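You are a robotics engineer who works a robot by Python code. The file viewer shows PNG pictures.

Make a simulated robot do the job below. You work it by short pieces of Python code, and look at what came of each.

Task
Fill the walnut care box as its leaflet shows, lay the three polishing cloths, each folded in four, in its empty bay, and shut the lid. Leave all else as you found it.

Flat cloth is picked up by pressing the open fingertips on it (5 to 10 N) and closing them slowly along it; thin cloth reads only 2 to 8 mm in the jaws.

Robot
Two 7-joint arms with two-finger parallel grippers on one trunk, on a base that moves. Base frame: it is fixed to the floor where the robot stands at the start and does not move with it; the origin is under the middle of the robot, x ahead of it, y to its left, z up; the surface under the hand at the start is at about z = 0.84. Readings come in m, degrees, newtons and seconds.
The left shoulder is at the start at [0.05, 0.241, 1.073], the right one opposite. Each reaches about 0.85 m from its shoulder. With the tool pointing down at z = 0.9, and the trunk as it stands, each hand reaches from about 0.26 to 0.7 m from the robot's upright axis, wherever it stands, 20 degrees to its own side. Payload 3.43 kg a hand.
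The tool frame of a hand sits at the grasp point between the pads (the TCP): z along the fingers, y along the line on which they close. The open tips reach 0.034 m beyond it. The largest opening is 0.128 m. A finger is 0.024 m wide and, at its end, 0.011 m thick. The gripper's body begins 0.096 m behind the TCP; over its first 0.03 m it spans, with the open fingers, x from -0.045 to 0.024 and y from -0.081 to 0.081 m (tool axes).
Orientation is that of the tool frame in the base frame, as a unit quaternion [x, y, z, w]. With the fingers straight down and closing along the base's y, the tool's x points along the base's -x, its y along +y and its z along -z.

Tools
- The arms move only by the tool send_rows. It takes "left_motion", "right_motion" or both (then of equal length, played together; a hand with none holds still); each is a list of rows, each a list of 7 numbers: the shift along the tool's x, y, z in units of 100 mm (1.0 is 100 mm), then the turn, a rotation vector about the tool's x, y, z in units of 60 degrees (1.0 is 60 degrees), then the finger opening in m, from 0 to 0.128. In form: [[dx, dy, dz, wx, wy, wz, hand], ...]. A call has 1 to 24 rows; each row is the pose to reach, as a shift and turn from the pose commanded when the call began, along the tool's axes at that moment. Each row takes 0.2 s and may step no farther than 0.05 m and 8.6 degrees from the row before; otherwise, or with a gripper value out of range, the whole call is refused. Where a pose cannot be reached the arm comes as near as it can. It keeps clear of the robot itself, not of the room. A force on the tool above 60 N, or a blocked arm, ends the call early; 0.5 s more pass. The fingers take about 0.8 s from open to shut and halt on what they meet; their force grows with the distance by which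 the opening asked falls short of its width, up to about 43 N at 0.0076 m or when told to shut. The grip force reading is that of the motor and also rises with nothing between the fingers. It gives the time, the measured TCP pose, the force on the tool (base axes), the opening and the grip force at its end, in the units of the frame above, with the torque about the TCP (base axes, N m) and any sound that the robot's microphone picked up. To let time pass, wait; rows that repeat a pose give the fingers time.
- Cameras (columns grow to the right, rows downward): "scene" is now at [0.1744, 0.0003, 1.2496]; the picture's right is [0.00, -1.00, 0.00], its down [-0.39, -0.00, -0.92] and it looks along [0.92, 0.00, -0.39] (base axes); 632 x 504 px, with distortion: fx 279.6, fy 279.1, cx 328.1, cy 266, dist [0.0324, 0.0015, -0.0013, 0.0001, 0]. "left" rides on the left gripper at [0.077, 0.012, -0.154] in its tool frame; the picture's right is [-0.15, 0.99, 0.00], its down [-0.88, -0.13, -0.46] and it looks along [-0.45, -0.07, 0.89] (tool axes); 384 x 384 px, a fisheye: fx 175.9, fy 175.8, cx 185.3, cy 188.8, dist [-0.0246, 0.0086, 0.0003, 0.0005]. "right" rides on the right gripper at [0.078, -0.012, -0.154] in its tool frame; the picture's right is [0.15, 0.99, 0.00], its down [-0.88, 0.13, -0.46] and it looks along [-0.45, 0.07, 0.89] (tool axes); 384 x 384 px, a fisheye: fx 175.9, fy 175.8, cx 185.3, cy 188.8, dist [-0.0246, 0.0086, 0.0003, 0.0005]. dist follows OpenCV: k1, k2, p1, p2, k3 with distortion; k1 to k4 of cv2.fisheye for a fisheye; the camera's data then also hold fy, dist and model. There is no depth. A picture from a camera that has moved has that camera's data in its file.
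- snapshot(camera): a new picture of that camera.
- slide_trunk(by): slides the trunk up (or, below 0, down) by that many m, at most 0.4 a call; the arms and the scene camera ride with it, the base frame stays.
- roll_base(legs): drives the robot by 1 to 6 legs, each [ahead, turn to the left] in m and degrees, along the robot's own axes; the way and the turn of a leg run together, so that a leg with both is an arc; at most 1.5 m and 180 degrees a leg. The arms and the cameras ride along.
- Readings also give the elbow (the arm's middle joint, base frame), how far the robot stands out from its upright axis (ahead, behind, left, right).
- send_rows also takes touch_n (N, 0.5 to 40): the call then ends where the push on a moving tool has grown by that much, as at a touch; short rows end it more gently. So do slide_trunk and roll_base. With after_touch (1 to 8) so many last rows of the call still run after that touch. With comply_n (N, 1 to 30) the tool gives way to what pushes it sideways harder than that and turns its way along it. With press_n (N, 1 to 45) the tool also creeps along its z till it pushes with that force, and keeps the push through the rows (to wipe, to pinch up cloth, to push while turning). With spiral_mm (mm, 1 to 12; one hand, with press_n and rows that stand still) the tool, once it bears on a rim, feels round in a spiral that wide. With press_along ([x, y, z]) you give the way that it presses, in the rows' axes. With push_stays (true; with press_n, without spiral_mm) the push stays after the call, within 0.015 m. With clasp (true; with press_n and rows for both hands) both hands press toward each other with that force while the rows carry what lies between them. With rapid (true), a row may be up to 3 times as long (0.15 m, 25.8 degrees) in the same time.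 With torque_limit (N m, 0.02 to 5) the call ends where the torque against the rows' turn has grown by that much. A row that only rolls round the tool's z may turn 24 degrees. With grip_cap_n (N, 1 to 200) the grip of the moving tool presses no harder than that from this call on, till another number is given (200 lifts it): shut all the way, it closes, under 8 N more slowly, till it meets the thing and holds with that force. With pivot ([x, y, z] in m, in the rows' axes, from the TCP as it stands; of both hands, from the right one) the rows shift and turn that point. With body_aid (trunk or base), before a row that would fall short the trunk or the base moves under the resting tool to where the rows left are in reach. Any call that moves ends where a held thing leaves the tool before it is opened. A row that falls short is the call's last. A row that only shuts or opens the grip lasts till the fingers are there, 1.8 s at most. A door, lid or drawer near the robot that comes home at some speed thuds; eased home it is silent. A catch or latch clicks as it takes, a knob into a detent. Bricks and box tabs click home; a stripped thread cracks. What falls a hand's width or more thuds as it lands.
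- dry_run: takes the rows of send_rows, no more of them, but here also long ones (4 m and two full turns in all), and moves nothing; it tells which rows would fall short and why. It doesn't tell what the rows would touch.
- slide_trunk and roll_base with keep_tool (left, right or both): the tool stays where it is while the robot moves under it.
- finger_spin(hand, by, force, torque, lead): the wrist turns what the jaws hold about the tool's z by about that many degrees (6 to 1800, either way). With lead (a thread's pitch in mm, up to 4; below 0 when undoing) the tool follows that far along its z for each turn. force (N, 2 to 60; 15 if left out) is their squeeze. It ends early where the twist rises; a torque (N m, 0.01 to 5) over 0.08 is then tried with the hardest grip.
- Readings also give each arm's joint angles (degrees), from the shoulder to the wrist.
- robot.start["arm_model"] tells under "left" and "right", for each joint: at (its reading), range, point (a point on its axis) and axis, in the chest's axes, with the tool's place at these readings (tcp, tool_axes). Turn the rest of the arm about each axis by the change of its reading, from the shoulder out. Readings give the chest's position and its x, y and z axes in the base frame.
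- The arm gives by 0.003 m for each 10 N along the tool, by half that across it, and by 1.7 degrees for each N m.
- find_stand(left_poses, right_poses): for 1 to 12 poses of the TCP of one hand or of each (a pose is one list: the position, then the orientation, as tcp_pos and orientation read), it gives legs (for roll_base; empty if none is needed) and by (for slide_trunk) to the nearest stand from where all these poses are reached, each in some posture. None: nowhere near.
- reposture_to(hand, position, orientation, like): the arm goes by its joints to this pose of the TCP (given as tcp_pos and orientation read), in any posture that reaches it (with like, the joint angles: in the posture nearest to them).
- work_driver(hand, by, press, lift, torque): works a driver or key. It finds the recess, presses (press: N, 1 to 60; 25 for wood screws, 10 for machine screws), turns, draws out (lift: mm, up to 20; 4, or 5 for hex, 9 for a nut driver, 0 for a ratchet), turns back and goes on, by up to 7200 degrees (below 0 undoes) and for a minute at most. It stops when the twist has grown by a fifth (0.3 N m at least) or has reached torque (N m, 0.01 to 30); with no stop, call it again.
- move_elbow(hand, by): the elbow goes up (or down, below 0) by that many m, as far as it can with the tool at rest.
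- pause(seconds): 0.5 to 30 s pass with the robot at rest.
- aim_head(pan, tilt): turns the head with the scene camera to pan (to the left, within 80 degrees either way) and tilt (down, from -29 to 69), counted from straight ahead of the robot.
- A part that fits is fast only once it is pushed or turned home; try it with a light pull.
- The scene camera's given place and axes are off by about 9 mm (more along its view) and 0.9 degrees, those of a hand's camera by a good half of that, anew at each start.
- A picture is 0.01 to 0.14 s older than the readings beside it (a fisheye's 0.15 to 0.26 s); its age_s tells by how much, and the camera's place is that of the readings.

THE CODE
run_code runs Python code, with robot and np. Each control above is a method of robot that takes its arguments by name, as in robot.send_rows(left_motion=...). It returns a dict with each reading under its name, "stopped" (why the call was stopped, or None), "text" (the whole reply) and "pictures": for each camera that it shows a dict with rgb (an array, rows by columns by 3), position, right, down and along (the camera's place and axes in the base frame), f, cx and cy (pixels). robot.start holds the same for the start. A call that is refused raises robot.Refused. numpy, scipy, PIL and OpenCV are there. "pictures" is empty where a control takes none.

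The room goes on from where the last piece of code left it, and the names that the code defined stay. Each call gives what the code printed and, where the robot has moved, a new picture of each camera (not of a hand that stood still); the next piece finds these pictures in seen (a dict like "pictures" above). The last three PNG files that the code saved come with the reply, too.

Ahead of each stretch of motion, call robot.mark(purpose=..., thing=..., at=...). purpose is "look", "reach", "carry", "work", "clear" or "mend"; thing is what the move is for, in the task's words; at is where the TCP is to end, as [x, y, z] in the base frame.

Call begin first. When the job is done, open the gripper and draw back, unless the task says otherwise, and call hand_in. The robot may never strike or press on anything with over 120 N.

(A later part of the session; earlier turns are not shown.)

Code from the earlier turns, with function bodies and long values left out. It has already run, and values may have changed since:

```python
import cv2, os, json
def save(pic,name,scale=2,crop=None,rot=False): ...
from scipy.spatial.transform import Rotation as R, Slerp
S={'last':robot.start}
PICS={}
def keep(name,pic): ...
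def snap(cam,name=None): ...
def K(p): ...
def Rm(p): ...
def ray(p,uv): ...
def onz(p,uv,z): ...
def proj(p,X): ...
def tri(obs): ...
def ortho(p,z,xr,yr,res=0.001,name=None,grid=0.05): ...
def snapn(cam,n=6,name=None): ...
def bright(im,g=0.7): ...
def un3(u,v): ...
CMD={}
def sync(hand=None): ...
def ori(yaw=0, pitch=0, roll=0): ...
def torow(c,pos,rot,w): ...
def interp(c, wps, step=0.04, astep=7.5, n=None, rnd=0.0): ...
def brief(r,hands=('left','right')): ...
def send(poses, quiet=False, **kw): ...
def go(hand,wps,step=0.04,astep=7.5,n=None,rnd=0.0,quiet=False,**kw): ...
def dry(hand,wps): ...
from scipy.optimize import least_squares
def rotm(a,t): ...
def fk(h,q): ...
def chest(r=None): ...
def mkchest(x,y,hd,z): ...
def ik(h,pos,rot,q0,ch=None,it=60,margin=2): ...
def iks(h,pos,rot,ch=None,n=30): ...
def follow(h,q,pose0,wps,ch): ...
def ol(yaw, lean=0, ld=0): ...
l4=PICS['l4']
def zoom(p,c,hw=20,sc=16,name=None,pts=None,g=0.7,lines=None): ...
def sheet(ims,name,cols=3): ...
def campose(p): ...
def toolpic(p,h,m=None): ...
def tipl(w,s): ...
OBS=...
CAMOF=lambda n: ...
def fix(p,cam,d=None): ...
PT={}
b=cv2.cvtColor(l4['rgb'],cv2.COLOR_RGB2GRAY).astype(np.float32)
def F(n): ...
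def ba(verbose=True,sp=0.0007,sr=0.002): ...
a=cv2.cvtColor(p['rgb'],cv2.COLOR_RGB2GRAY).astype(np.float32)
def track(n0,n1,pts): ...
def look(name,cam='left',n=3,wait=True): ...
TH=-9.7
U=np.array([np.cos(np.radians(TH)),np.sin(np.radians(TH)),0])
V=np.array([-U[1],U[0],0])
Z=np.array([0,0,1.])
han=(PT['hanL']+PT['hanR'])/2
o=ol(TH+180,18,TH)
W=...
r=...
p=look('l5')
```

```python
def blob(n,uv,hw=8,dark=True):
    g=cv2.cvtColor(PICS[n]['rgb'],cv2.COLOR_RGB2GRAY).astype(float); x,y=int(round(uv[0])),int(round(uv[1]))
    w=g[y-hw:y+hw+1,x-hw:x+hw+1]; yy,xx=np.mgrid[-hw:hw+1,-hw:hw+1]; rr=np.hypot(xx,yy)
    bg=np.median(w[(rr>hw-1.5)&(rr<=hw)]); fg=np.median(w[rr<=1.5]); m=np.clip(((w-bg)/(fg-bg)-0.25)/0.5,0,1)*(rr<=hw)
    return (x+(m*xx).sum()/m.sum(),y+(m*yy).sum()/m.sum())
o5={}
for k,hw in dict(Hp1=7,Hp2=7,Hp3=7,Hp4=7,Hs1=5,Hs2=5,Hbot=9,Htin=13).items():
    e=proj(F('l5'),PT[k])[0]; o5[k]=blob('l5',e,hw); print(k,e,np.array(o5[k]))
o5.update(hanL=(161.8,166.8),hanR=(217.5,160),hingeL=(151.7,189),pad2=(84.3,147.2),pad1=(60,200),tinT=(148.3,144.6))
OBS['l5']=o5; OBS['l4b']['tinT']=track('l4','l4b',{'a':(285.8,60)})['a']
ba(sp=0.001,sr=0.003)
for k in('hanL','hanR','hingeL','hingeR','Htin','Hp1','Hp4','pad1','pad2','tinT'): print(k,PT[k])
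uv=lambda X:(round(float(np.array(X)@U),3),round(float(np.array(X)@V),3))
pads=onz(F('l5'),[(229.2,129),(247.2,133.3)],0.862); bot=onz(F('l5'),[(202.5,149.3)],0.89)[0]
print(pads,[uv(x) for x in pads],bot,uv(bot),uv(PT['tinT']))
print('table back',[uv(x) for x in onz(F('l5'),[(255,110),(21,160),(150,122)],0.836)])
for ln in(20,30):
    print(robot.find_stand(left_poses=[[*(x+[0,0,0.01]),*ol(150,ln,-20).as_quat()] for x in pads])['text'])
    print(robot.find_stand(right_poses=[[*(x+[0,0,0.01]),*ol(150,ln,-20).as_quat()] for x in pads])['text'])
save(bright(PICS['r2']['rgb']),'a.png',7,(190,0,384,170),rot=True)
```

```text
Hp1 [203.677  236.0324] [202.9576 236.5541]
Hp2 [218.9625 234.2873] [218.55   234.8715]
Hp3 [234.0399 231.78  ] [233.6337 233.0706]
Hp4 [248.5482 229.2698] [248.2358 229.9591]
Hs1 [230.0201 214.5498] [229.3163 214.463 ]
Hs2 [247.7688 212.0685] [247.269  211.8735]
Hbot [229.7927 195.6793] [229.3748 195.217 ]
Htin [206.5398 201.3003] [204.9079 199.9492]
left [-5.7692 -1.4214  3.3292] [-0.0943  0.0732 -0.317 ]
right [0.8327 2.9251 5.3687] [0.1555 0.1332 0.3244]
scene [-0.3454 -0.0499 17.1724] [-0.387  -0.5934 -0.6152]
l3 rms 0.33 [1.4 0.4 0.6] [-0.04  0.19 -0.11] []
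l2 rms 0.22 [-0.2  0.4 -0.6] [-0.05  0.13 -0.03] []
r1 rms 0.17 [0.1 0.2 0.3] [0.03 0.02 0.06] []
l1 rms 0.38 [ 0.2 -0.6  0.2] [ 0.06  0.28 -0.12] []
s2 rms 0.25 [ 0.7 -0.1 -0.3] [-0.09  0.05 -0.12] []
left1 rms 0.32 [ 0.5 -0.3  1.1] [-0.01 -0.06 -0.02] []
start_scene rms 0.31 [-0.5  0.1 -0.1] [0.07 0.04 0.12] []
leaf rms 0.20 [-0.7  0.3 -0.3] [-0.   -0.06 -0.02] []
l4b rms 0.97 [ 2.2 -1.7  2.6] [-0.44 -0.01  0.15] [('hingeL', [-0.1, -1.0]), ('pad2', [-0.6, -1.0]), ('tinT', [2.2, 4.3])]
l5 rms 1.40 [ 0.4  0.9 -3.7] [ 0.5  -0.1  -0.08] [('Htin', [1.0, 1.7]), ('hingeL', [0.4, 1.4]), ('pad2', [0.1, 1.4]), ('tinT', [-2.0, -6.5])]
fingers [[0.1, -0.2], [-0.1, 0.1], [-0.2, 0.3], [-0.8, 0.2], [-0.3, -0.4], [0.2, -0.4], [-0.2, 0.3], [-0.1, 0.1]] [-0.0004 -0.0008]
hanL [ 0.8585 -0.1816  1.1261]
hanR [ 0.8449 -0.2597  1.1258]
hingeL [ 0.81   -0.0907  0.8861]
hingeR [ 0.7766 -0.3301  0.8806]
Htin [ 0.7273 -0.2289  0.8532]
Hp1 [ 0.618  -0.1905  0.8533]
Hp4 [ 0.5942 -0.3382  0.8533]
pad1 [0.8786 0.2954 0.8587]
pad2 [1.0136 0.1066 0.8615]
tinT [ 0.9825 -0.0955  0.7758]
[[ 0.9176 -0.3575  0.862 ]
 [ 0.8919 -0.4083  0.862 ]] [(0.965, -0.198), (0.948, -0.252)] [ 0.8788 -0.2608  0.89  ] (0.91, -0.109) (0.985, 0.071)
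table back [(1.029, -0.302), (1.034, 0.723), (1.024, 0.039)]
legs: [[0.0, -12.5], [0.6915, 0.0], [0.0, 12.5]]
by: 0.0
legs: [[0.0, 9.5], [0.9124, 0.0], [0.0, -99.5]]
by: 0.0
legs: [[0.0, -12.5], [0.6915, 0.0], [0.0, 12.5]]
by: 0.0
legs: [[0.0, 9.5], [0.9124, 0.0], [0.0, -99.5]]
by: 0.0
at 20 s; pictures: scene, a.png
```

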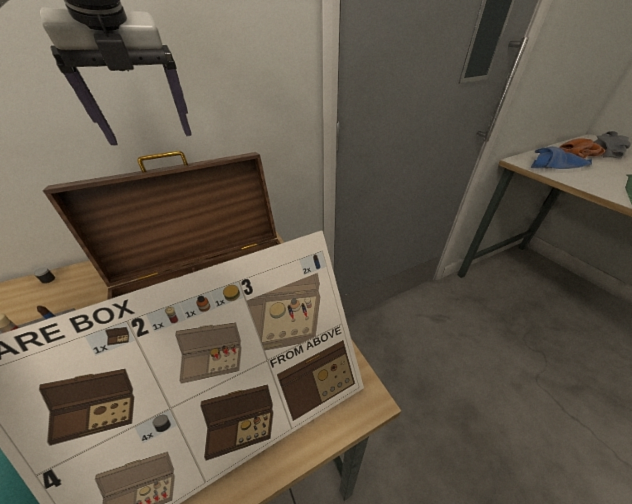

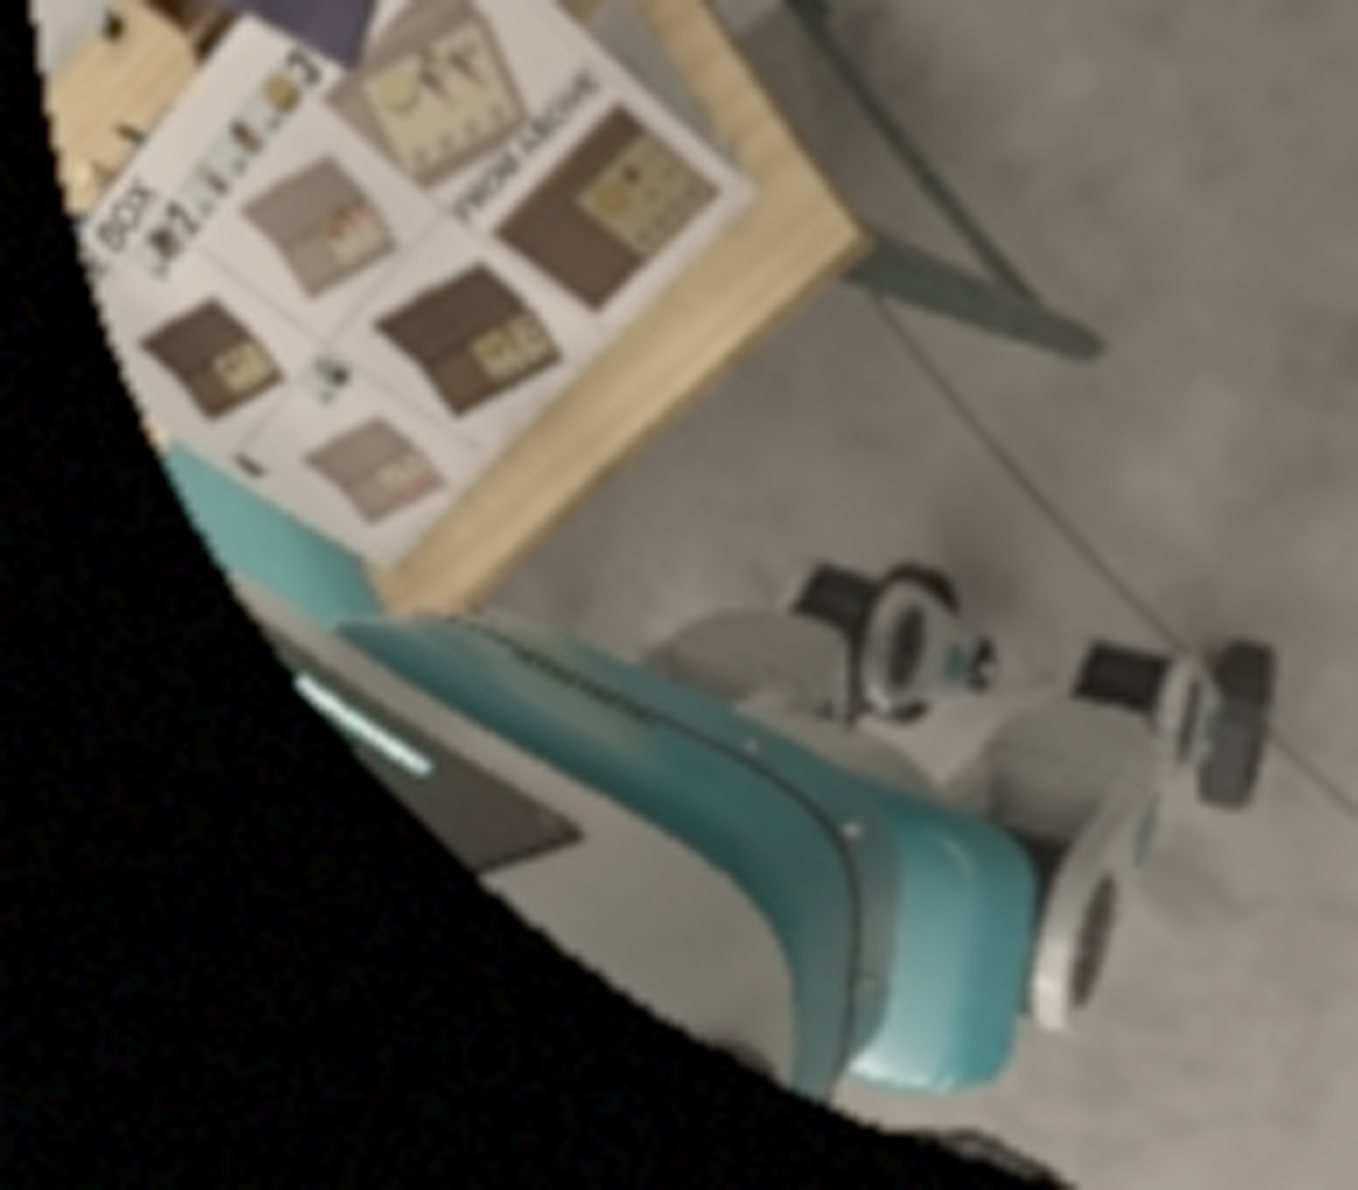

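```python
from scipy.ndimage import map_coordinates, gaussian_filter1d
def circ(p,c,r,z=None,span=None,ang=None,fixr=False,it=3,show=None,sign=0,chan=None,nrm=None):
    c=np.array(c,float).copy()
    if z is not None: c[2]=z
    im=p['rgb'].astype(float); A=np.radians(np.arange(*(ang or (0,360)),5.0)); D=np.stack([np.cos(A),np.sin(A),0*A],1)
    px=np.linalg.norm(c-p['position'])/p['f']; span=span or 2.5*px
    for k in range(it):
        ts=np.linspace(-span,span,41) if k==0 else np.linspace(-min(span,2*px),min(span,2*px),41)
        X=c+D[:,None,:]*(r+ts)[None,:,None]; uv=proj(p,X.reshape(-1,3))
        col=np.stack([map_coordinates(im[...,j],[uv[:,1],uv[:,0]],order=3,mode='nearest') for j in range(3)],-1).reshape(len(A),41,3)
        g=gaussian_filter1d(col,2,axis=1,order=1,mode='nearest')
        m=np.linalg.norm(g,axis=2) if chan is None else (g@np.array(chan,float))
        if sign and chan is None: m=m*(np.sign(g.sum(2))==sign)
        i=m[:,2:-2].argmax(1)+2; wv=np.clip(m[np.arange(len(A)),i],1e-6,None); wv=np.minimum(wv/np.median(wv),1.3)
        E=c+D*(r+ts[i])[:,None]
        f=lambda x:(np.hypot(E[:,0]-x[0],E[:,1]-x[1])-(r if fixr else x[2]))*wv/px
        s=least_squares(f,[c[0],c[1],r],loss='cauchy',f_scale=0.25,x_scale=0.001); c[:2]=s.x[:2]; r=r if fixr else s.x[2]
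    if show is not None:
        A=np.radians(np.arange(0,361,10)); L=proj(p,c+r*np.stack([np.cos(A),np.sin(A),0*A],1)); hw=int(max(np.ptp(L,axis=0))/2+7)
        show.append(zoom(p,proj(p,c)[0],hw,max(2,int(150/hw)),pts=L))
    return c,r,float(np.median(np.abs(s.fun)))
OBS['l5'].pop('tinT'); OBS['l4b'].pop('tinT')
for k in list(OBS['l5']):
    if k[0]=='H': OBS['l5'].pop(k)
ba(False,sp=0.001,sr=0.003)
RAD=dict(Hp1=.013,Hp2=.013,Hp3=.013,Hp4=.013,Hs1=.0065,Hs2=.0065,Hbot=.018,Htin=.029,Hbr=.009)
sh=[]
for n,ks in (('l5',[k for k in RAD if k!='Hbr']),('l3',list(RAD)),('l4b',['Htin','Hp1','Hp2'])):
    for k in ks:
        c,r_,e=circ(F(n),PT[k],RAD[k],sign=1,span=0.005); OBS[n][k]=tuple(proj(F(n),c)[0]); print(n,k,c,round(r_,4),round(e,2))
for n in('l4b','l5'):
    c,r_,e=circ(F(n),[0.94,-0.115,0.86],0.029,show=sh,span=0.008,chan=(-0.5,-0.5,1)); print(n,'tin',c,r_,e)
sheet(sh,'a.png')
ba(sp=0.001,sr=0.003)
for k in('hanL','hanR','hingeL','hingeR','Htin','Hp1','Hp4','pad1','pad2','boxFL','purp'): print(k,PT[k])
```

```text
left [-6.1092 -1.3561  3.5348] [-0.0785  0.1328 -0.2477]
right [0.8796 2.7499 5.9138] [0.1569 0.0773 0.3631]
scene [-0.1881  0.1501 17.3064] [-0.3532 -0.541  -0.678 ]
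l5 Hp1 [ 0.6186 -0.1898  0.8558] 0.0134 0.08
l5 Hp2 [ 0.6101 -0.2384  0.8558] 0.0133 0.07
l5 Hp3 [ 0.6019 -0.2868  0.8558] 0.0135 0.09
l5 Hp4 [ 0.5934 -0.3354  0.8558] 0.0131 0.03
l5 Hs1 [ 0.6631 -0.2872  0.8558] 0.0062 0.01
l5 Hs2 [ 0.653  -0.345   0.8558] 0.0055 0.08
l5 Hbot [ 0.7216 -0.3015  0.8558] 0.0191 0.07
l5 Htin [ 0.726  -0.2288  0.8557] 0.0307 0.09
l3 Hp1 [ 0.6185 -0.1925  0.8558] 0.0134 0.08
l3 Hp2 [ 0.6098 -0.2411  0.8558] 0.0132 0.09
l3 Hp3 [ 0.6016 -0.2899  0.8558] 0.0135 0.08
l3 Hp4 [ 0.5933 -0.3386  0.8558] 0.0133 0.08
l3 Hs1 [ 0.6628 -0.2904  0.8558] 0.0064 0.01
l3 Hs2 [ 0.6527 -0.3477  0.8558] 0.0062 0.11
l3 Hbot [ 0.7215 -0.3042  0.8558] 0.0184 0.08
l3 Htin [ 0.7256 -0.2317  0.8557] 0.0295 0.1
l3 Hbr [ 0.7111 -0.3617  0.8558] 0.0086 0.1
l4b Htin [ 0.724  -0.2314  0.8557] 0.0296 0.09
l4b Hp1 [ 0.6164 -0.1928  0.8558] 0.0129 0.09
l4b Hp2 [ 0.608  -0.241   0.8558] 0.0126 0.08
l4b tin [ 0.9368 -0.1215  0.86  ] 0.030516439642466045 0.1544483827891001
l5 tin [ 0.939  -0.1136  0.86  ] 0.029481710411835442 0.17180442254488176
left [-6.1994 -1.3952  3.4639] [-0.0879  0.1614 -0.2511]
right [0.5952 2.1195 6.557 ] [0.1035 0.14   0.4053]
scene [-0.2519 -0.2327 16.9977] [-0.3932 -0.5219 -0.6559]
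l3 rms 0.25 [0.7 0.  0.9] [ 0.02  0.06 -0.01] []
l2 rms 0.18 [-0.2  0.3 -0.4] [-0.09  0.05 -0.07] []
r1 rms 0.14 [0.  0.1 0.4] [0.02 0.03 0.07] []
l1 rms 0.33 [ 0.  -0.5 -0. ] [ 0.05  0.16 -0.12] []
s2 rms 0.26 [ 0.6 -0.2 -0.2] [-0.05  0.05 -0.12] []
left1 rms 0.33 [ 0.5 -0.3  0.9] [-0.06 -0.09 -0.  ] []
start_scene rms 0.30 [-0.5  0.1 -0.1] [0.06 0.05 0.1 ] []
leaf rms 0.22 [-0.7  0.3 -0.2] [ 0.03 -0.03 -0.03] []
l4b rms 0.18 [ 0.6 -0.2  0.4] [0.05 0.01 0.09] []
l5 rms 0.20 [ 0.8  0.3 -1.7] [-0.04  0.01 -0.05] []
fingers [[0.2, -0.1], [0.0, 0.2], [-0.1, 0.3], [-0.7, 0.2], [-0.2, -0.4], [0.2, -0.3], [-0.2, 0.2], [-0.0, 0.1]] [-0.0004 -0.0008]
hanL [ 0.8563 -0.1821  1.1268]
hanR [ 0.8427 -0.2597  1.1266]
hingeL [ 0.8094 -0.0919  0.8866]
hingeR [ 0.7754 -0.3307  0.8815]
Htin [ 0.7248 -0.2305  0.8566]
Hp1 [ 0.6177 -0.1916  0.8566]
Hp4 [ 0.5928 -0.3375  0.8566]
pad1 [0.8758 0.2926 0.86  ]
pad2 [1.0151 0.106  0.8601]
boxFL [0.6085 0.0203 0.8868]
purp [0.7326 0.1799 0.8343]
at 20 s; pictures: a.png
```

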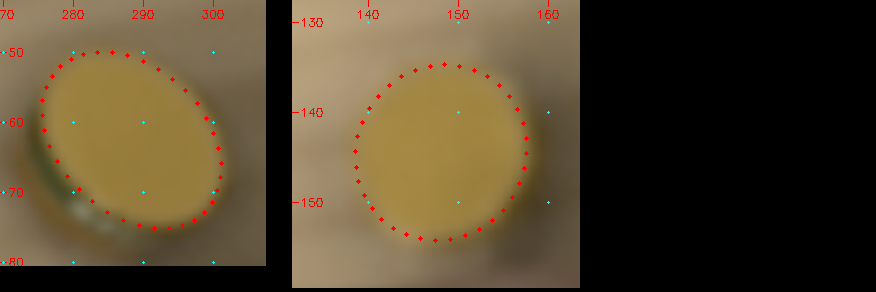

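```python
LA,LB=PT['leafTL'].copy(),PT['leafTR'].copy()
LEAF=np.array([a*(1-s)+b*s for t in np.linspace(0,1,12) for a,b in[(LA*(1-t)+np.array([0.368,0.095,0.84])*t,LB*(1-t)+np.array([0.308,-0.331,0.84])*t)] for s in np.linspace(0,1,43)])
def segd(P,a,b):
    t=np.clip((P-a)@(b-a)/((b-a)@(b-a)),0,1); return np.linalg.norm(P-(a+t[:,None]*(b-a)),axis=1).min()
def clear(pts,tcp): return [round(segd(LEAF,pts[1],pts[3]),3),round(segd(LEAF,pts[3],pts[5]),3),round(segd(LEAF,pts[5],np.array(tcp)),3)]
def survey(h,pos,rot,ch,n=25,filt=None):
    s=iks(h,pos,rot,ch,n)
    if filt: s=[a for a in s if filt(a[0])]
    s=sorted(s,key=lambda a:-a[1][3][2])
    if not s: print('   none'); return
    for q,pts in [s[0],s[len(s)//2],s[-1]]: print('   ',q.round(0),pts[3].round(2),clear(pts,pos))
UV=lambda u,v,z:U*u+V*v+Z*z
fl=lambda q:q[5]>0 and q[2]<0
for hd in(-80,-95,-110):
    ch=mkchest(0.061,0,hd,1.2228); sh=ch[0]+ch[1]@[0.05,0.241,0]; print('heading',hd,'shoulder',uv(sh))
    for x in pads:
        d=np.degrees(np.arctan2(*(x-sh)[1::-1]))
        for ln in(30,38):
            o=ol(d+180,ln,d); pos=x+[0,0,-0.008]-o.apply([0,0,0.024]); print('  ',uv(x),ln,round(np.linalg.norm(pos-o.apply([0,0,0.236])-sh),3)); survey('left',pos,o,ch,12,fl)
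```

```text
heading -80 shoulder (0.304, 0.044)
   (0.965, -0.198) 30 0.592
    [  42.   56.  -15.   37. -138.   59.   17.] [ 0.58 -0.09  1.1 ] [np.float64(0.034), np.float64(0.082), np.float64(0.33)]
    [  42.   56.  -15.   37. -138.   59.   17.] [ 0.58 -0.09  1.1 ] [np.float64(0.034), np.float64(0.082), np.float64(0.33)]
    [  42.   56.  -15.   37. -138.   59.   17.] [ 0.58 -0.09  1.1 ] [np.float64(0.034), np.float64(0.082), np.float64(0.33)]
   (0.965, -0.198) 38 0.568
    [  95.   67. -143.   51.  -87.   23.   49.] [ 0.61 -0.09  1.22] [np.float64(0.118), np.float64(0.157), np.float64(0.304)]
    [  65.   72.  -90.   51. -109.   35.   46.] [ 0.61 -0.06  1.17] [np.float64(0.088), np.float64(0.128), np.float64(0.304)]
    [  26.   57.   -6.   51. -144.   54.   27.] [ 0.58 -0.06  1.08] [np.float64(0.013), np.float64(0.077), np.float64(0.304)]
   (0.948, -0.252) 30 0.597
    [ 73.  60. -98.  33. -88.  43.  23.] [ 0.59 -0.12  1.17] [np.float64(0.085), np.float64(0.117), np.float64(0.315)]
    [ 73.  60. -98.  33. -88.  43.  23.] [ 0.59 -0.12  1.17] [np.float64(0.085), np.float64(0.117), np.float64(0.315)]
    [ 73.  60. -98.  33. -88.  43.  23.] [ 0.59 -0.12  1.17] [np.float64(0.085), np.float64(0.117), np.float64(0.315)]
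   (0.948, -0.252) 38 0.573
    [  93.   61. -142.   48.  -83.   23.   46.] [ 0.6  -0.12  1.21] [np.float64(0.115), np.float64(0.151), np.float64(0.291)]
    [  55.   66.  -68.   48. -117.   41.   40.] [ 0.6  -0.08  1.15] [np.float64(0.068), np.float64(0.108), np.float64(0.291)]
    [  55.   66.  -68.   48. -117.   41.   40.] [ 0.6  -0.08  1.15] [np.float64(0.068), np.float64(0.108), np.float64(0.291)]
heading -95 shoulder (0.304, -0.02)
   (0.965, -0.198) 30 0.572
    [-64. 112. -25.  49.   1.  21.  -1.] [ 0.58 -0.2   1.25] [np.float64(0.142), np.float64(0.177), np.float64(0.326)]
    [-64. 112. -25.  49.   1.  21.  -1.] [ 0.58 -0.2   1.25] [np.float64(0.142), np.float64(0.177), np.float64(0.326)]
    [-64. 112. -25.  49.   1.  21.  -1.] [ 0.58 -0.2   1.25] [np.float64(0.142), np.float64(0.177), np.float64(0.326)]
   (0.965, -0.198) 38 0.549
    [  28.   93.  -73.   60. -102.   26.   61.] [ 0.61 -0.1   1.23] [np.float64(0.123), np.float64(0.163), np.float64(0.3)]
    [ 168.  124. -140.   60. -148.   58.   28.] [ 0.56 -0.08  1.06] [np.float64(0.005), np.float64(0.073), np.float64(0.3)]
    [ 168.  124. -140.   60. -148.   58.   28.] [ 0.56 -0.08  1.06] [np.float64(0.005), np.float64(0.073), np.float64(0.3)]
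   (0.948, -0.252) 30 0.572
    [   0.   78.   -9.   49. -110.   49.   33.] [ 0.6  -0.12  1.15] [np.float64(0.074), np.float64(0.113), np.float64(0.311)]
    [   0.   78.   -9.   49. -110.   49.   33.] [ 0.6  -0.12  1.15] [np.float64(0.074), np.float64(0.113), np.float64(0.311)]
    [   0.   78.   -9.   49. -110.   49.   33.] [ 0.6  -0.12  1.15] [np.float64(0.074), np.float64(0.113), np.float64(0.311)]
   (0.948, -0.252) 38 0.549
    [-61. 115. -23.  60. -27.   5.  24.] [ 0.57 -0.21  1.27] [np.float64(0.151), np.float64(0.176), np.float64(0.285)]
    [ 107.   89. -145.   60. -106.   29.   59.] [ 0.6  -0.12  1.21] [np.float64(0.114), np.float64(0.154), np.float64(0.285)]
    [ 107.   89. -145.   60. -106.   29.   59.] [ 0.6  -0.12  1.21] [np.float64(0.114), np.float64(0.154), np.float64(0.285)]
heading -110 shoulder (0.288, -0.082)
   (0.965, -0.198) 30 0.575
    [  2.  99. -93.  47.   1.  21.  -1.] [ 0.56 -0.23  1.25] [np.float64(0.142), np.float64(0.169), np.float64(0.323)]
    [  73.  105. -128.   48.  -62.   29.   30.] [ 0.58 -0.17  1.23] [np.float64(0.127), np.float64(0.157), np.float64(0.323)]
    [  86.  108. -129.   48.  -76.   34.   34.] [ 0.58 -0.15  1.22] [np.float64(0.116), np.float64(0.145), np.float64(0.323)]
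   (0.965, -0.198) 38 0.551
    [ -3. 102. -89.  59.  18.   5. -15.] [ 0.56 -0.24  1.27] [np.float64(0.152), np.float64(0.173), np.float64(0.296)]
    [-26. 102. -75.  59.  60.   8. -49.] [ 0.55 -0.26  1.26] [np.float64(0.15), np.float64(0.168), np.float64(0.296)]
    [  31.  103. -110.   59.  -60.    8.   49.] [ 0.57 -0.2   1.26] [np.float64(0.149), np.float64(0.174), np.float64(0.296)]
   (0.948, -0.252) 30 0.57
    [  34.  100. -102.   50.  -45.   24.   25.] [ 0.57 -0.21  1.25] [np.float64(0.139), np.float64(0.168), np.float64(0.307)]
    [ 122.  115. -127.   50. -112.   50.   34.] [ 0.57 -0.14  1.15] [np.float64(0.067), np.float64(0.094), np.float64(0.307)]
    [ 122.  115. -127.   50. -112.   50.   34.] [ 0.57 -0.14  1.15] [np.float64(0.067), np.float64(0.094), np.float64(0.307)]
   (0.948, -0.252) 38 0.546
   none
at 20 s; pictures: none, as the robot has not moved
```

```python
han=(PT['hanL']+PT['hanR'])/2
HINGE=UV(0.815,han@V,0.886)
def lidpt(th,r,t):
    a=np.radians(th); return HINGE+r*(-U*np.cos(a)+Z*np.sin(a))+t*(U*np.sin(a)+Z*np.cos(a))
d=han-HINGE; a=np.radians(98.7); print('bar r,t',d@(-U*np.cos(a)+Z*np.sin(a)),d@(U*np.sin(a)+Z*np.cos(a)))
def lidpose(th,r=0.2425,t=0.019,w=0.0):
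    ln=np.interp(th,[0,60,98.7],[-8,4,16]); o=ol(TH+180,ln,TH)
    return (lidpt(th,r,t)-o.apply([0,0,0.022]),o,w)
def sim(h,poses,q=None,ch=None,every=3):
    q=np.array(S['last'][h+'_joint angles']) if q is None else q; ch=ch or chest(); mn=np.ones(3); me=0
    for i,(pos,rot,w) in enumerate(poses):
        q,e,pts=ik(h,pos,rot,q,ch); c=clear(pts,pos); mn=np.minimum(mn,c); me=max(me,e)
        if every and (i%every==0 or i==len(poses)-1): print(i,np.array(pos).round(3),q.round(0),round(e,4),pts[3].round(2),np.array(c))
    print('min clearance',mn,'max err',round(me,4),'end q',q.round(0)); return q
sim('left',[lidpose(t) for t in np.linspace(98.7,0,21)],every=4)
g=lidpose(98.7,w=0.108)
robot.mark(purpose='reach',thing='lid handle of the care box',at=g[0].tolist())
r=go('left',[g],step=0.02)
r=go('left',[(None,None,0.0)],n=1,grip_cap_n=30)
p=snapn('left',2); zoom(p,(190,175),(80,50),6,'a.png')
```

```text
bar r,t 0.24691179798907675 0.02252525504029629
0 [ 0.839 -0.219  1.144] [ 107.   57.  -88.   50. -105.   97.   44.] 0.0001 [0.6  0.02 1.28] [0.157 0.195 0.352]
4 [ 0.76  -0.206  1.149] [107.  64. -85.  70. -98. 106.  57.] 0.0 [0.6  0.06 1.27] [0.153 0.189 0.277]
8 [ 0.683 -0.192  1.126] [105.  70. -84.  87. -89. 109.  71.] 0.0 [0.61 0.09 1.26] [0.145 0.178 0.197]
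12 [ 0.618 -0.181  1.077] [100.  75. -85. 102. -84. 103.  82.] 0.0 [0.6  0.11 1.24] [0.136 0.168 0.13 ]
16 [ 0.574 -0.174  1.008] [ 93.  78. -90. 111. -84.  93.  87.] 0.0 [0.6  0.12 1.23] [0.129 0.151 0.091]
20 [ 0.555 -0.171  0.927] [ 84.  77. -95. 110. -87.  81.  86.] 0.0 [0.6  0.12 1.21] [0.118 0.115 0.089]
min clearance [0.118 0.115 0.085] max err 0.0001 end q [ 84.  77. -95. 110. -87.  81.  86.]
t 21.3 stopped None
left [0.8403, -0.2186, 1.1458] [0.987, -0.081, 0.139, 0.013] F [-2.2, 0.7, 0.0] T [-0.31, -0.39, 0.02] w 0.1102 g 0.0 q [106.6, 56.6, -87.2, 50.0, -105.3, 97.2, 44.0] elb [0.6, 0.018, 1.278]
  > left joints allow a turn about the tool's z of: [210.0, -130.0]
t 22.9 stopped None
left [0.8402, -0.2197, 1.1457] [0.987, -0.082, 0.14, 0.014] F [-0.3, -2.4, -0.7] T [-0.24, -0.07, 0.07] w 0.087 g 25.7 q [106.6, 56.7, -87.1, 50.2, -105.3, 97.1, 44.1] elb [0.601, 0.018, 1.277]
  > left joints allow a turn about the tool's z of: [210.0, -130.0]
at 23 s; pictures: scene, left, a.png
```

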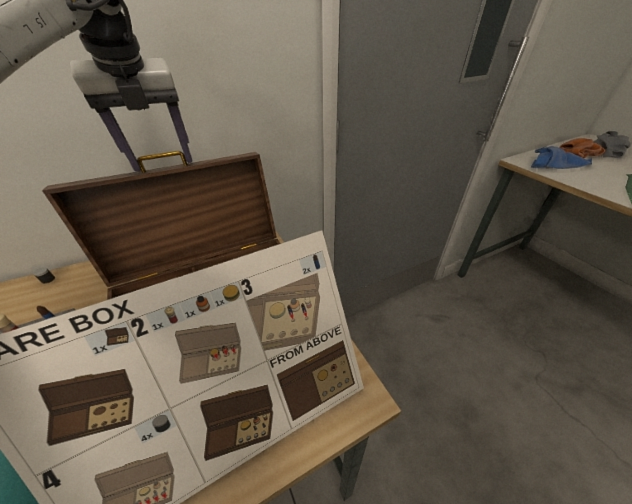

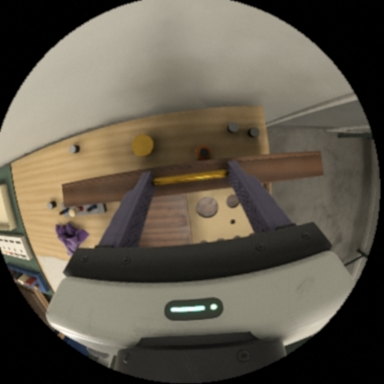

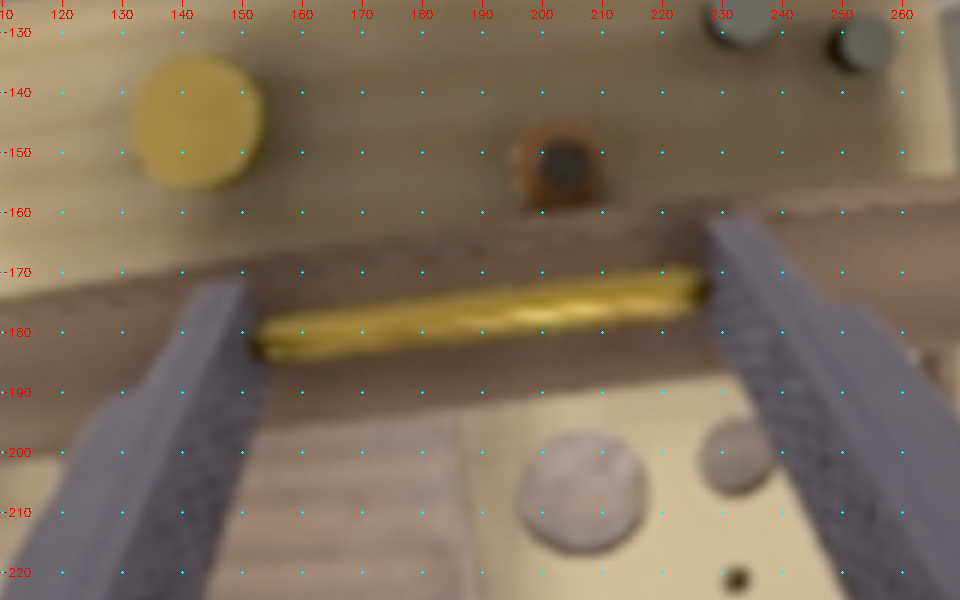

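```python
keep('l6',p)
robot.mark(purpose='work',thing='lid of the care box, lowered to get at the parts behind it',at=lidpose(8)[0].tolist())
r=send({'left':[lidpose(t) for t in np.r_[97,np.linspace(93,42,12),40]]})
p=look('l7'); brief(S['last'],['left']); zoom(p,(190,175),(80,50),6,'a.png')
```

```text
t 26.2 stopped None
left [0.6212, -0.1825, 1.0794] [0.996, -0.085, 0.003, -0.002] F [2.4, -3.6, -3.7] T [-0.24, 0.2, -0.06] w 0.087 g 25.2 q [100.8, 74.5, -85.9, 101.8, -84.4, 103.7, 81.2] elb [0.605, 0.109, 1.243]
  > left joints allow a turn about the tool's z of: [250.0, -90.0]
t 26.7 stopped None
left [0.6211, -0.1824, 1.0792] [0.996, -0.085, 0.002, -0.002] F [1.8, -2.9, -3.0] T [-0.26, 0.24, -0.05] w 0.087 g 25.7 q [100.7, 74.5, -85.9, 101.7, -84.4, 103.7, 81.2] elb [0.605, 0.109, 1.243]
at 27 s; pictures: scene, left, a.png
```

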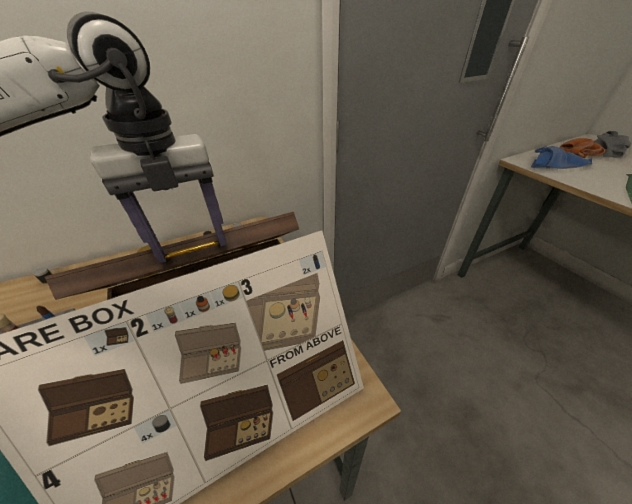

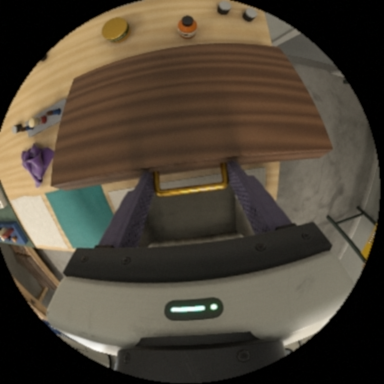

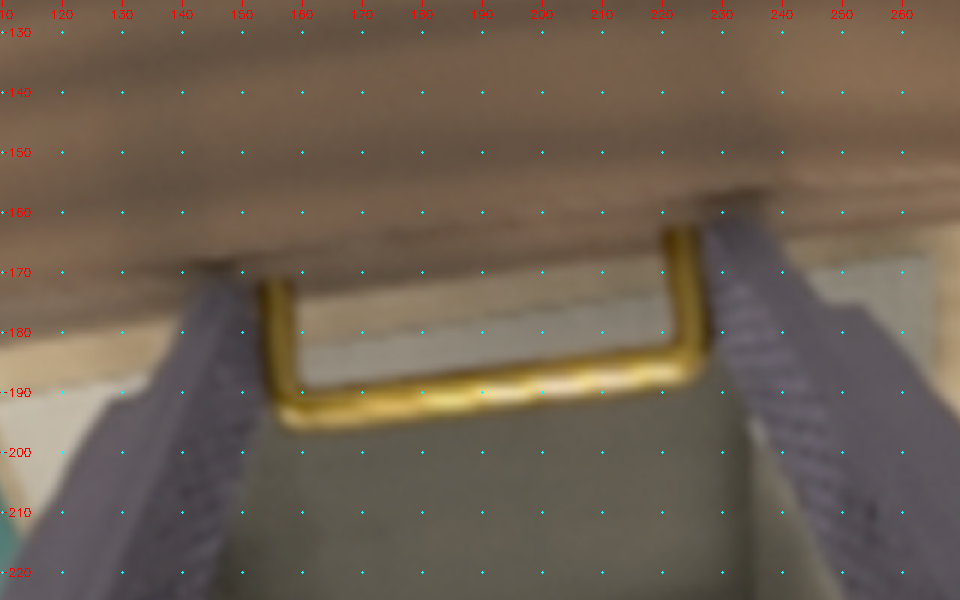

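```python
def TP(p,h='left'): return fix(toolpic(p,h),h)
def ony(p,uv,y):
    d=ray(p,uv); o=np.array(p['position']); t=(y-o[1])/d[:,1]; return o+d*t[:,None]
for n,pts in(('l6',[(155.5,181.3),(224.5,172.7)]),('l7',[(157.3,193.3),(225.3,185.7)]),('l7',[(155.7,171.5),(223.3,162.7)])):
    q=TP(PICS[n]); print(n,ony(q,pts[0],-0.040),ony(q,pts[1],0.040))
```

```text
l6 [[-0.0012 -0.04    0.0323]] [[-0.0018  0.04    0.0329]]
l7 [[-0.0145 -0.04    0.0274]] [[-0.0179  0.04    0.0317]]
l7 [[ 0.0064 -0.04    0.0441]] [[0.0091 0.04   0.0368]]
at 27 s; pictures: none, as the robot has not moved
```

```python
def handle_lines(th,r=0.247,t=0.0225,hw=0.04):
    return [np.array([lidpt(th,0.224,t)+V*hw,lidpt(th,r,t)+V*hw,lidpt(th,r,t)-V*hw,lidpt(th,0.224,t)-V*hw])]
ims=[]
for n,th in(('l6',98.7),('l7',40)):
    q=TP(PICS[n]); L=[proj(q,tipl(0.087,s)[0]) for s in(-1,1)]+[proj(F(n),x) for x in handle_lines(th)]
    ims.append(zoom(PICS[n],(190,180),(55,28),12,lines=L))
sheet(ims,'a.png',1)
```

```text
at 27 s; pictures: a.png
```

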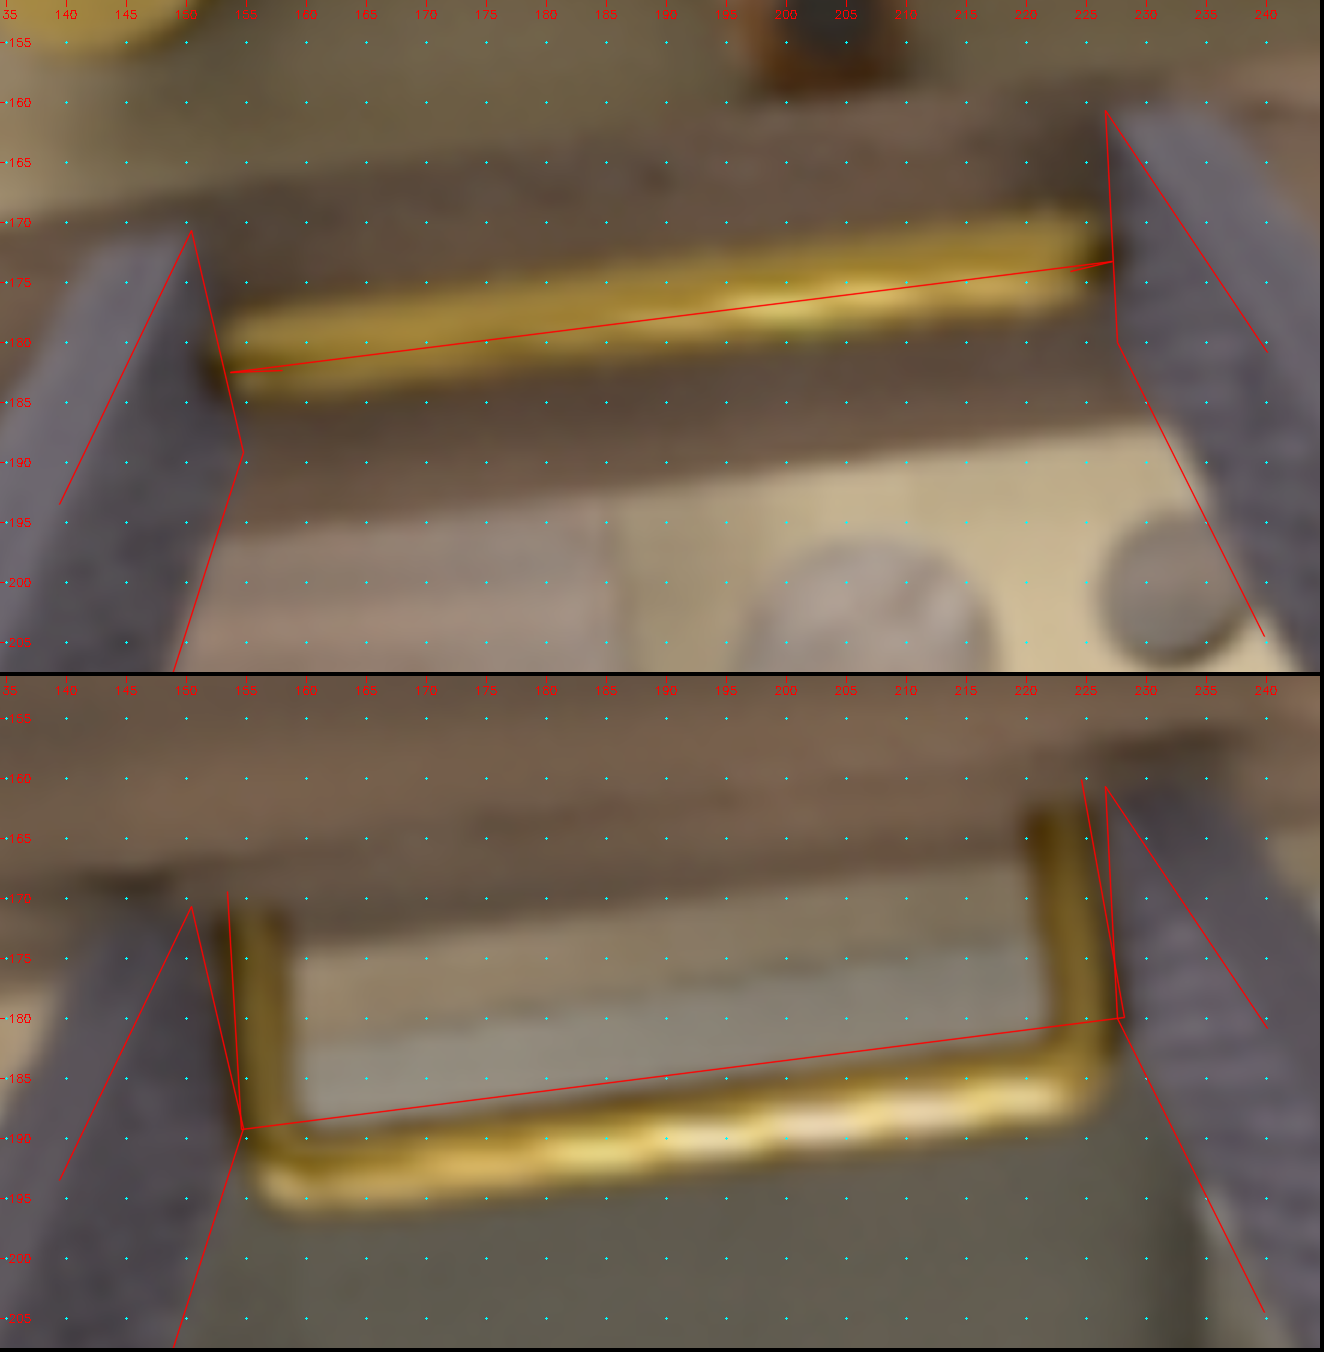

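```python
p=snapn('scene',5,'s7'); r=S['last']; tp=np.array(r['left_tcp_pos']); tR=R.from_quat(r['left_orientation'])
L=[proj(F('s7'),tp+tR.apply(tipl(0.087,s)[0])) for s in(-1,1)]
sheet([zoom(p,(192,245),(50,28),13),zoom(p,(192,245),(50,28),13,lines=L+[proj(F('s7'),x) for x in handle_lines(40)])],'a.png',1)
```

```text
at 27 s; pictures: a.png
```

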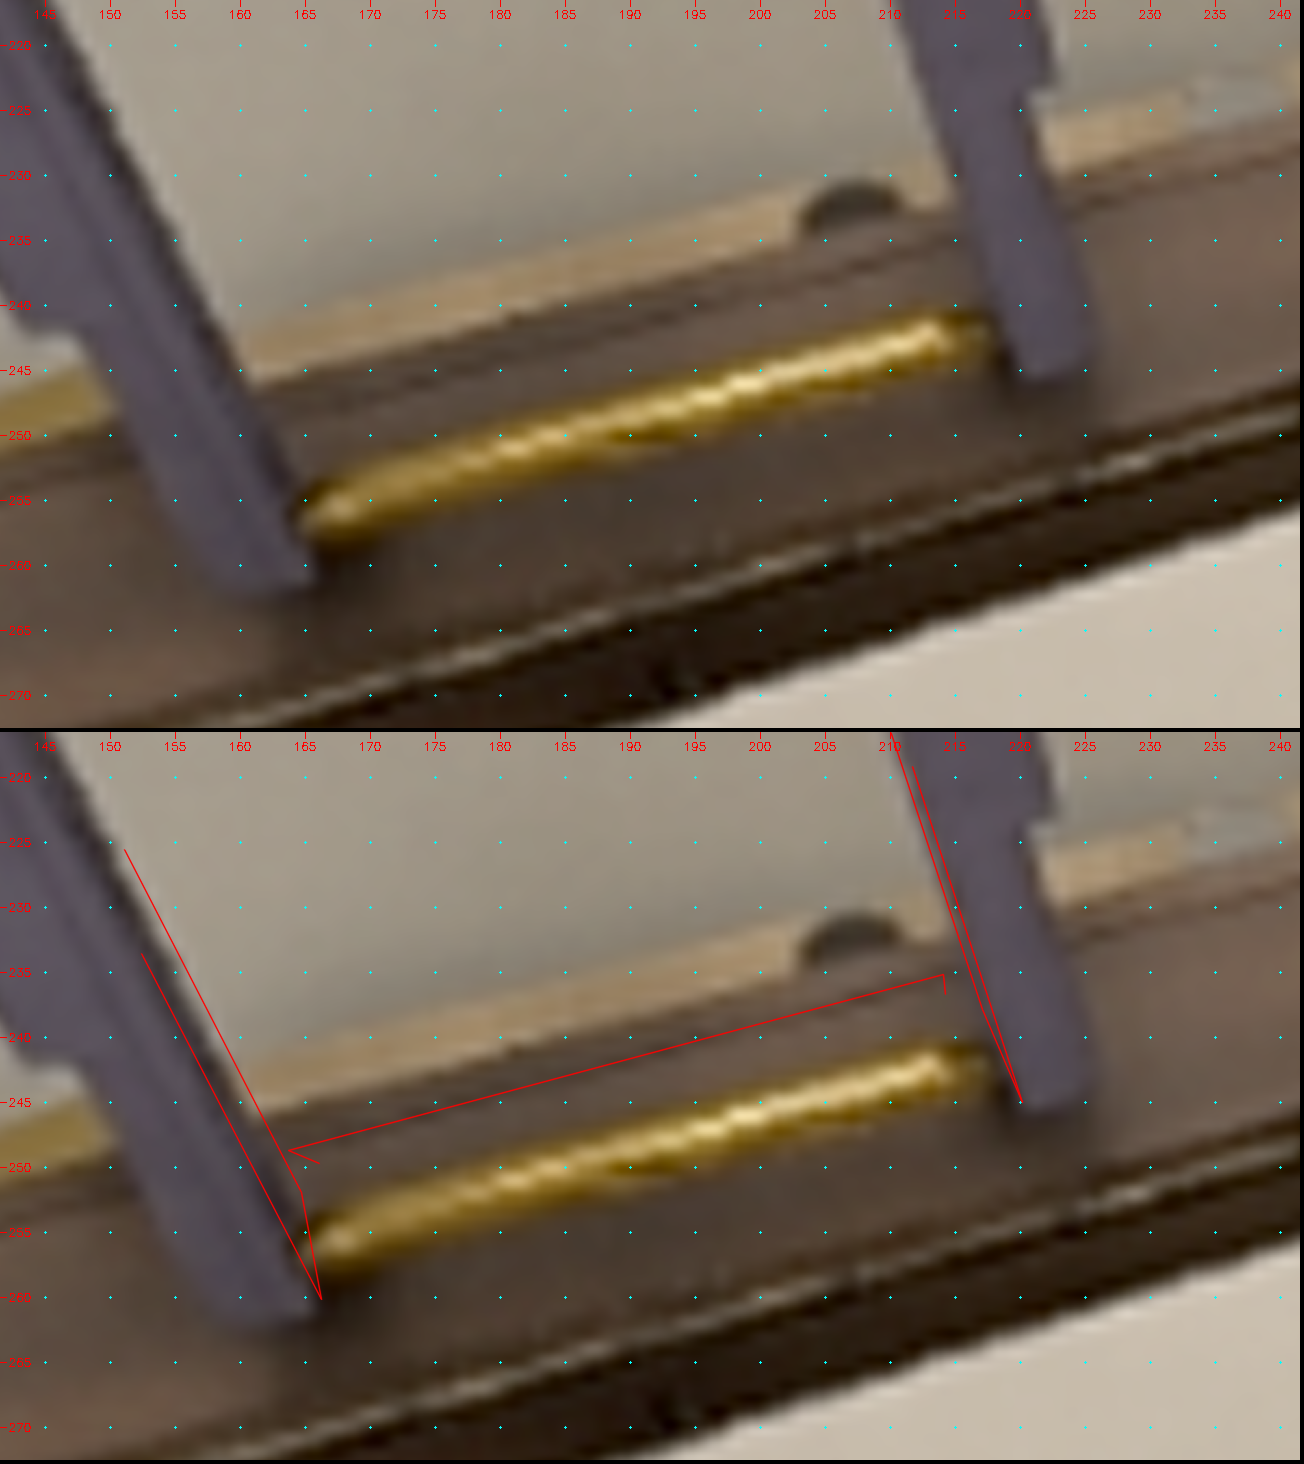

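```python
def lidpose2(th,r,ln,pz=0.031,px=0.0,w=0.0):
    o=ol(TH+180,ln,TH); return (lidpt(th,r,0.0225)-o.apply([px,0,pz]),o,w)
print(CMD['left'][0],lidpose2(37.4,0.2372,0)[0])
ths=np.linspace(37.4,18,7)[1:]
r=send({'left':[lidpose2(t,np.interp(t,[0,37.4],[0.241,0.2372]),np.interp(t,[0,37.4],[-3,0])) for t in ths]},grip_cap_n=200)
p=look('l8'); brief(S['last'],['left'])
def lid_lines(th):
    a=[lidpt(th,r_,t)+V*s for r_,t,s in[(0.224,0.04,0.199),(0.224,0.04,-0.199),(0.002,0.04,-0.199),(0.002,0.04,0.199),(0.224,0.04,0.199)]]
    return [np.concatenate([np.linspace(a[i],a[i+1],15) for i in range(4)])]+handle_lines(th)
sheet([zoom(PICS['l7'],(190,120),(170,90),4,lines=[proj(F('l7'),x) for x in lid_lines(37.4)]),zoom(p,(190,120),(170,90),4,lines=[proj(F('l8'),x) for x in lid_lines(18)])],'a.png',1)
q=TP(p); zoom(p,(190,180),(55,28),12,'b.png',lines=[proj(q,tipl(0.087,s)[0]) for s in(-1,1)]+[proj(F('l8'),x) for x in handle_lines(18)])
```

```text
[ 0.6197 -0.1816  1.0784] [ 0.6185 -0.1814  1.0789]
t 28.2 stopped None
left [0.5774, -0.1749, 1.0124] [0.996, -0.084, -0.007, -0.006] F [4.4, -1.2, -3.5] T [-0.2, -0.57, -0.14] w 0.0866 g 41.4 q [93.1, 77.1, -88.7, 112.4, -86.8, 94.4, 88.8] elb [0.604, 0.121, 1.228]
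  > left joints allow a turn about the tool's z of: [260.0, -80.0]
t 28.7 stopped None
left [0.5774, -0.1749, 1.0123] [0.996, -0.084, -0.008, -0.007] F [4.0, -1.4, -3.6] T [-0.22, -0.57, -0.16] w 0.0866 g 41.1 q [93.1, 77.1, -88.7, 112.4, -86.8, 94.4, 88.8] elb [0.604, 0.121, 1.228]
at 29 s; pictures: scene, left, a.png, b.png
```

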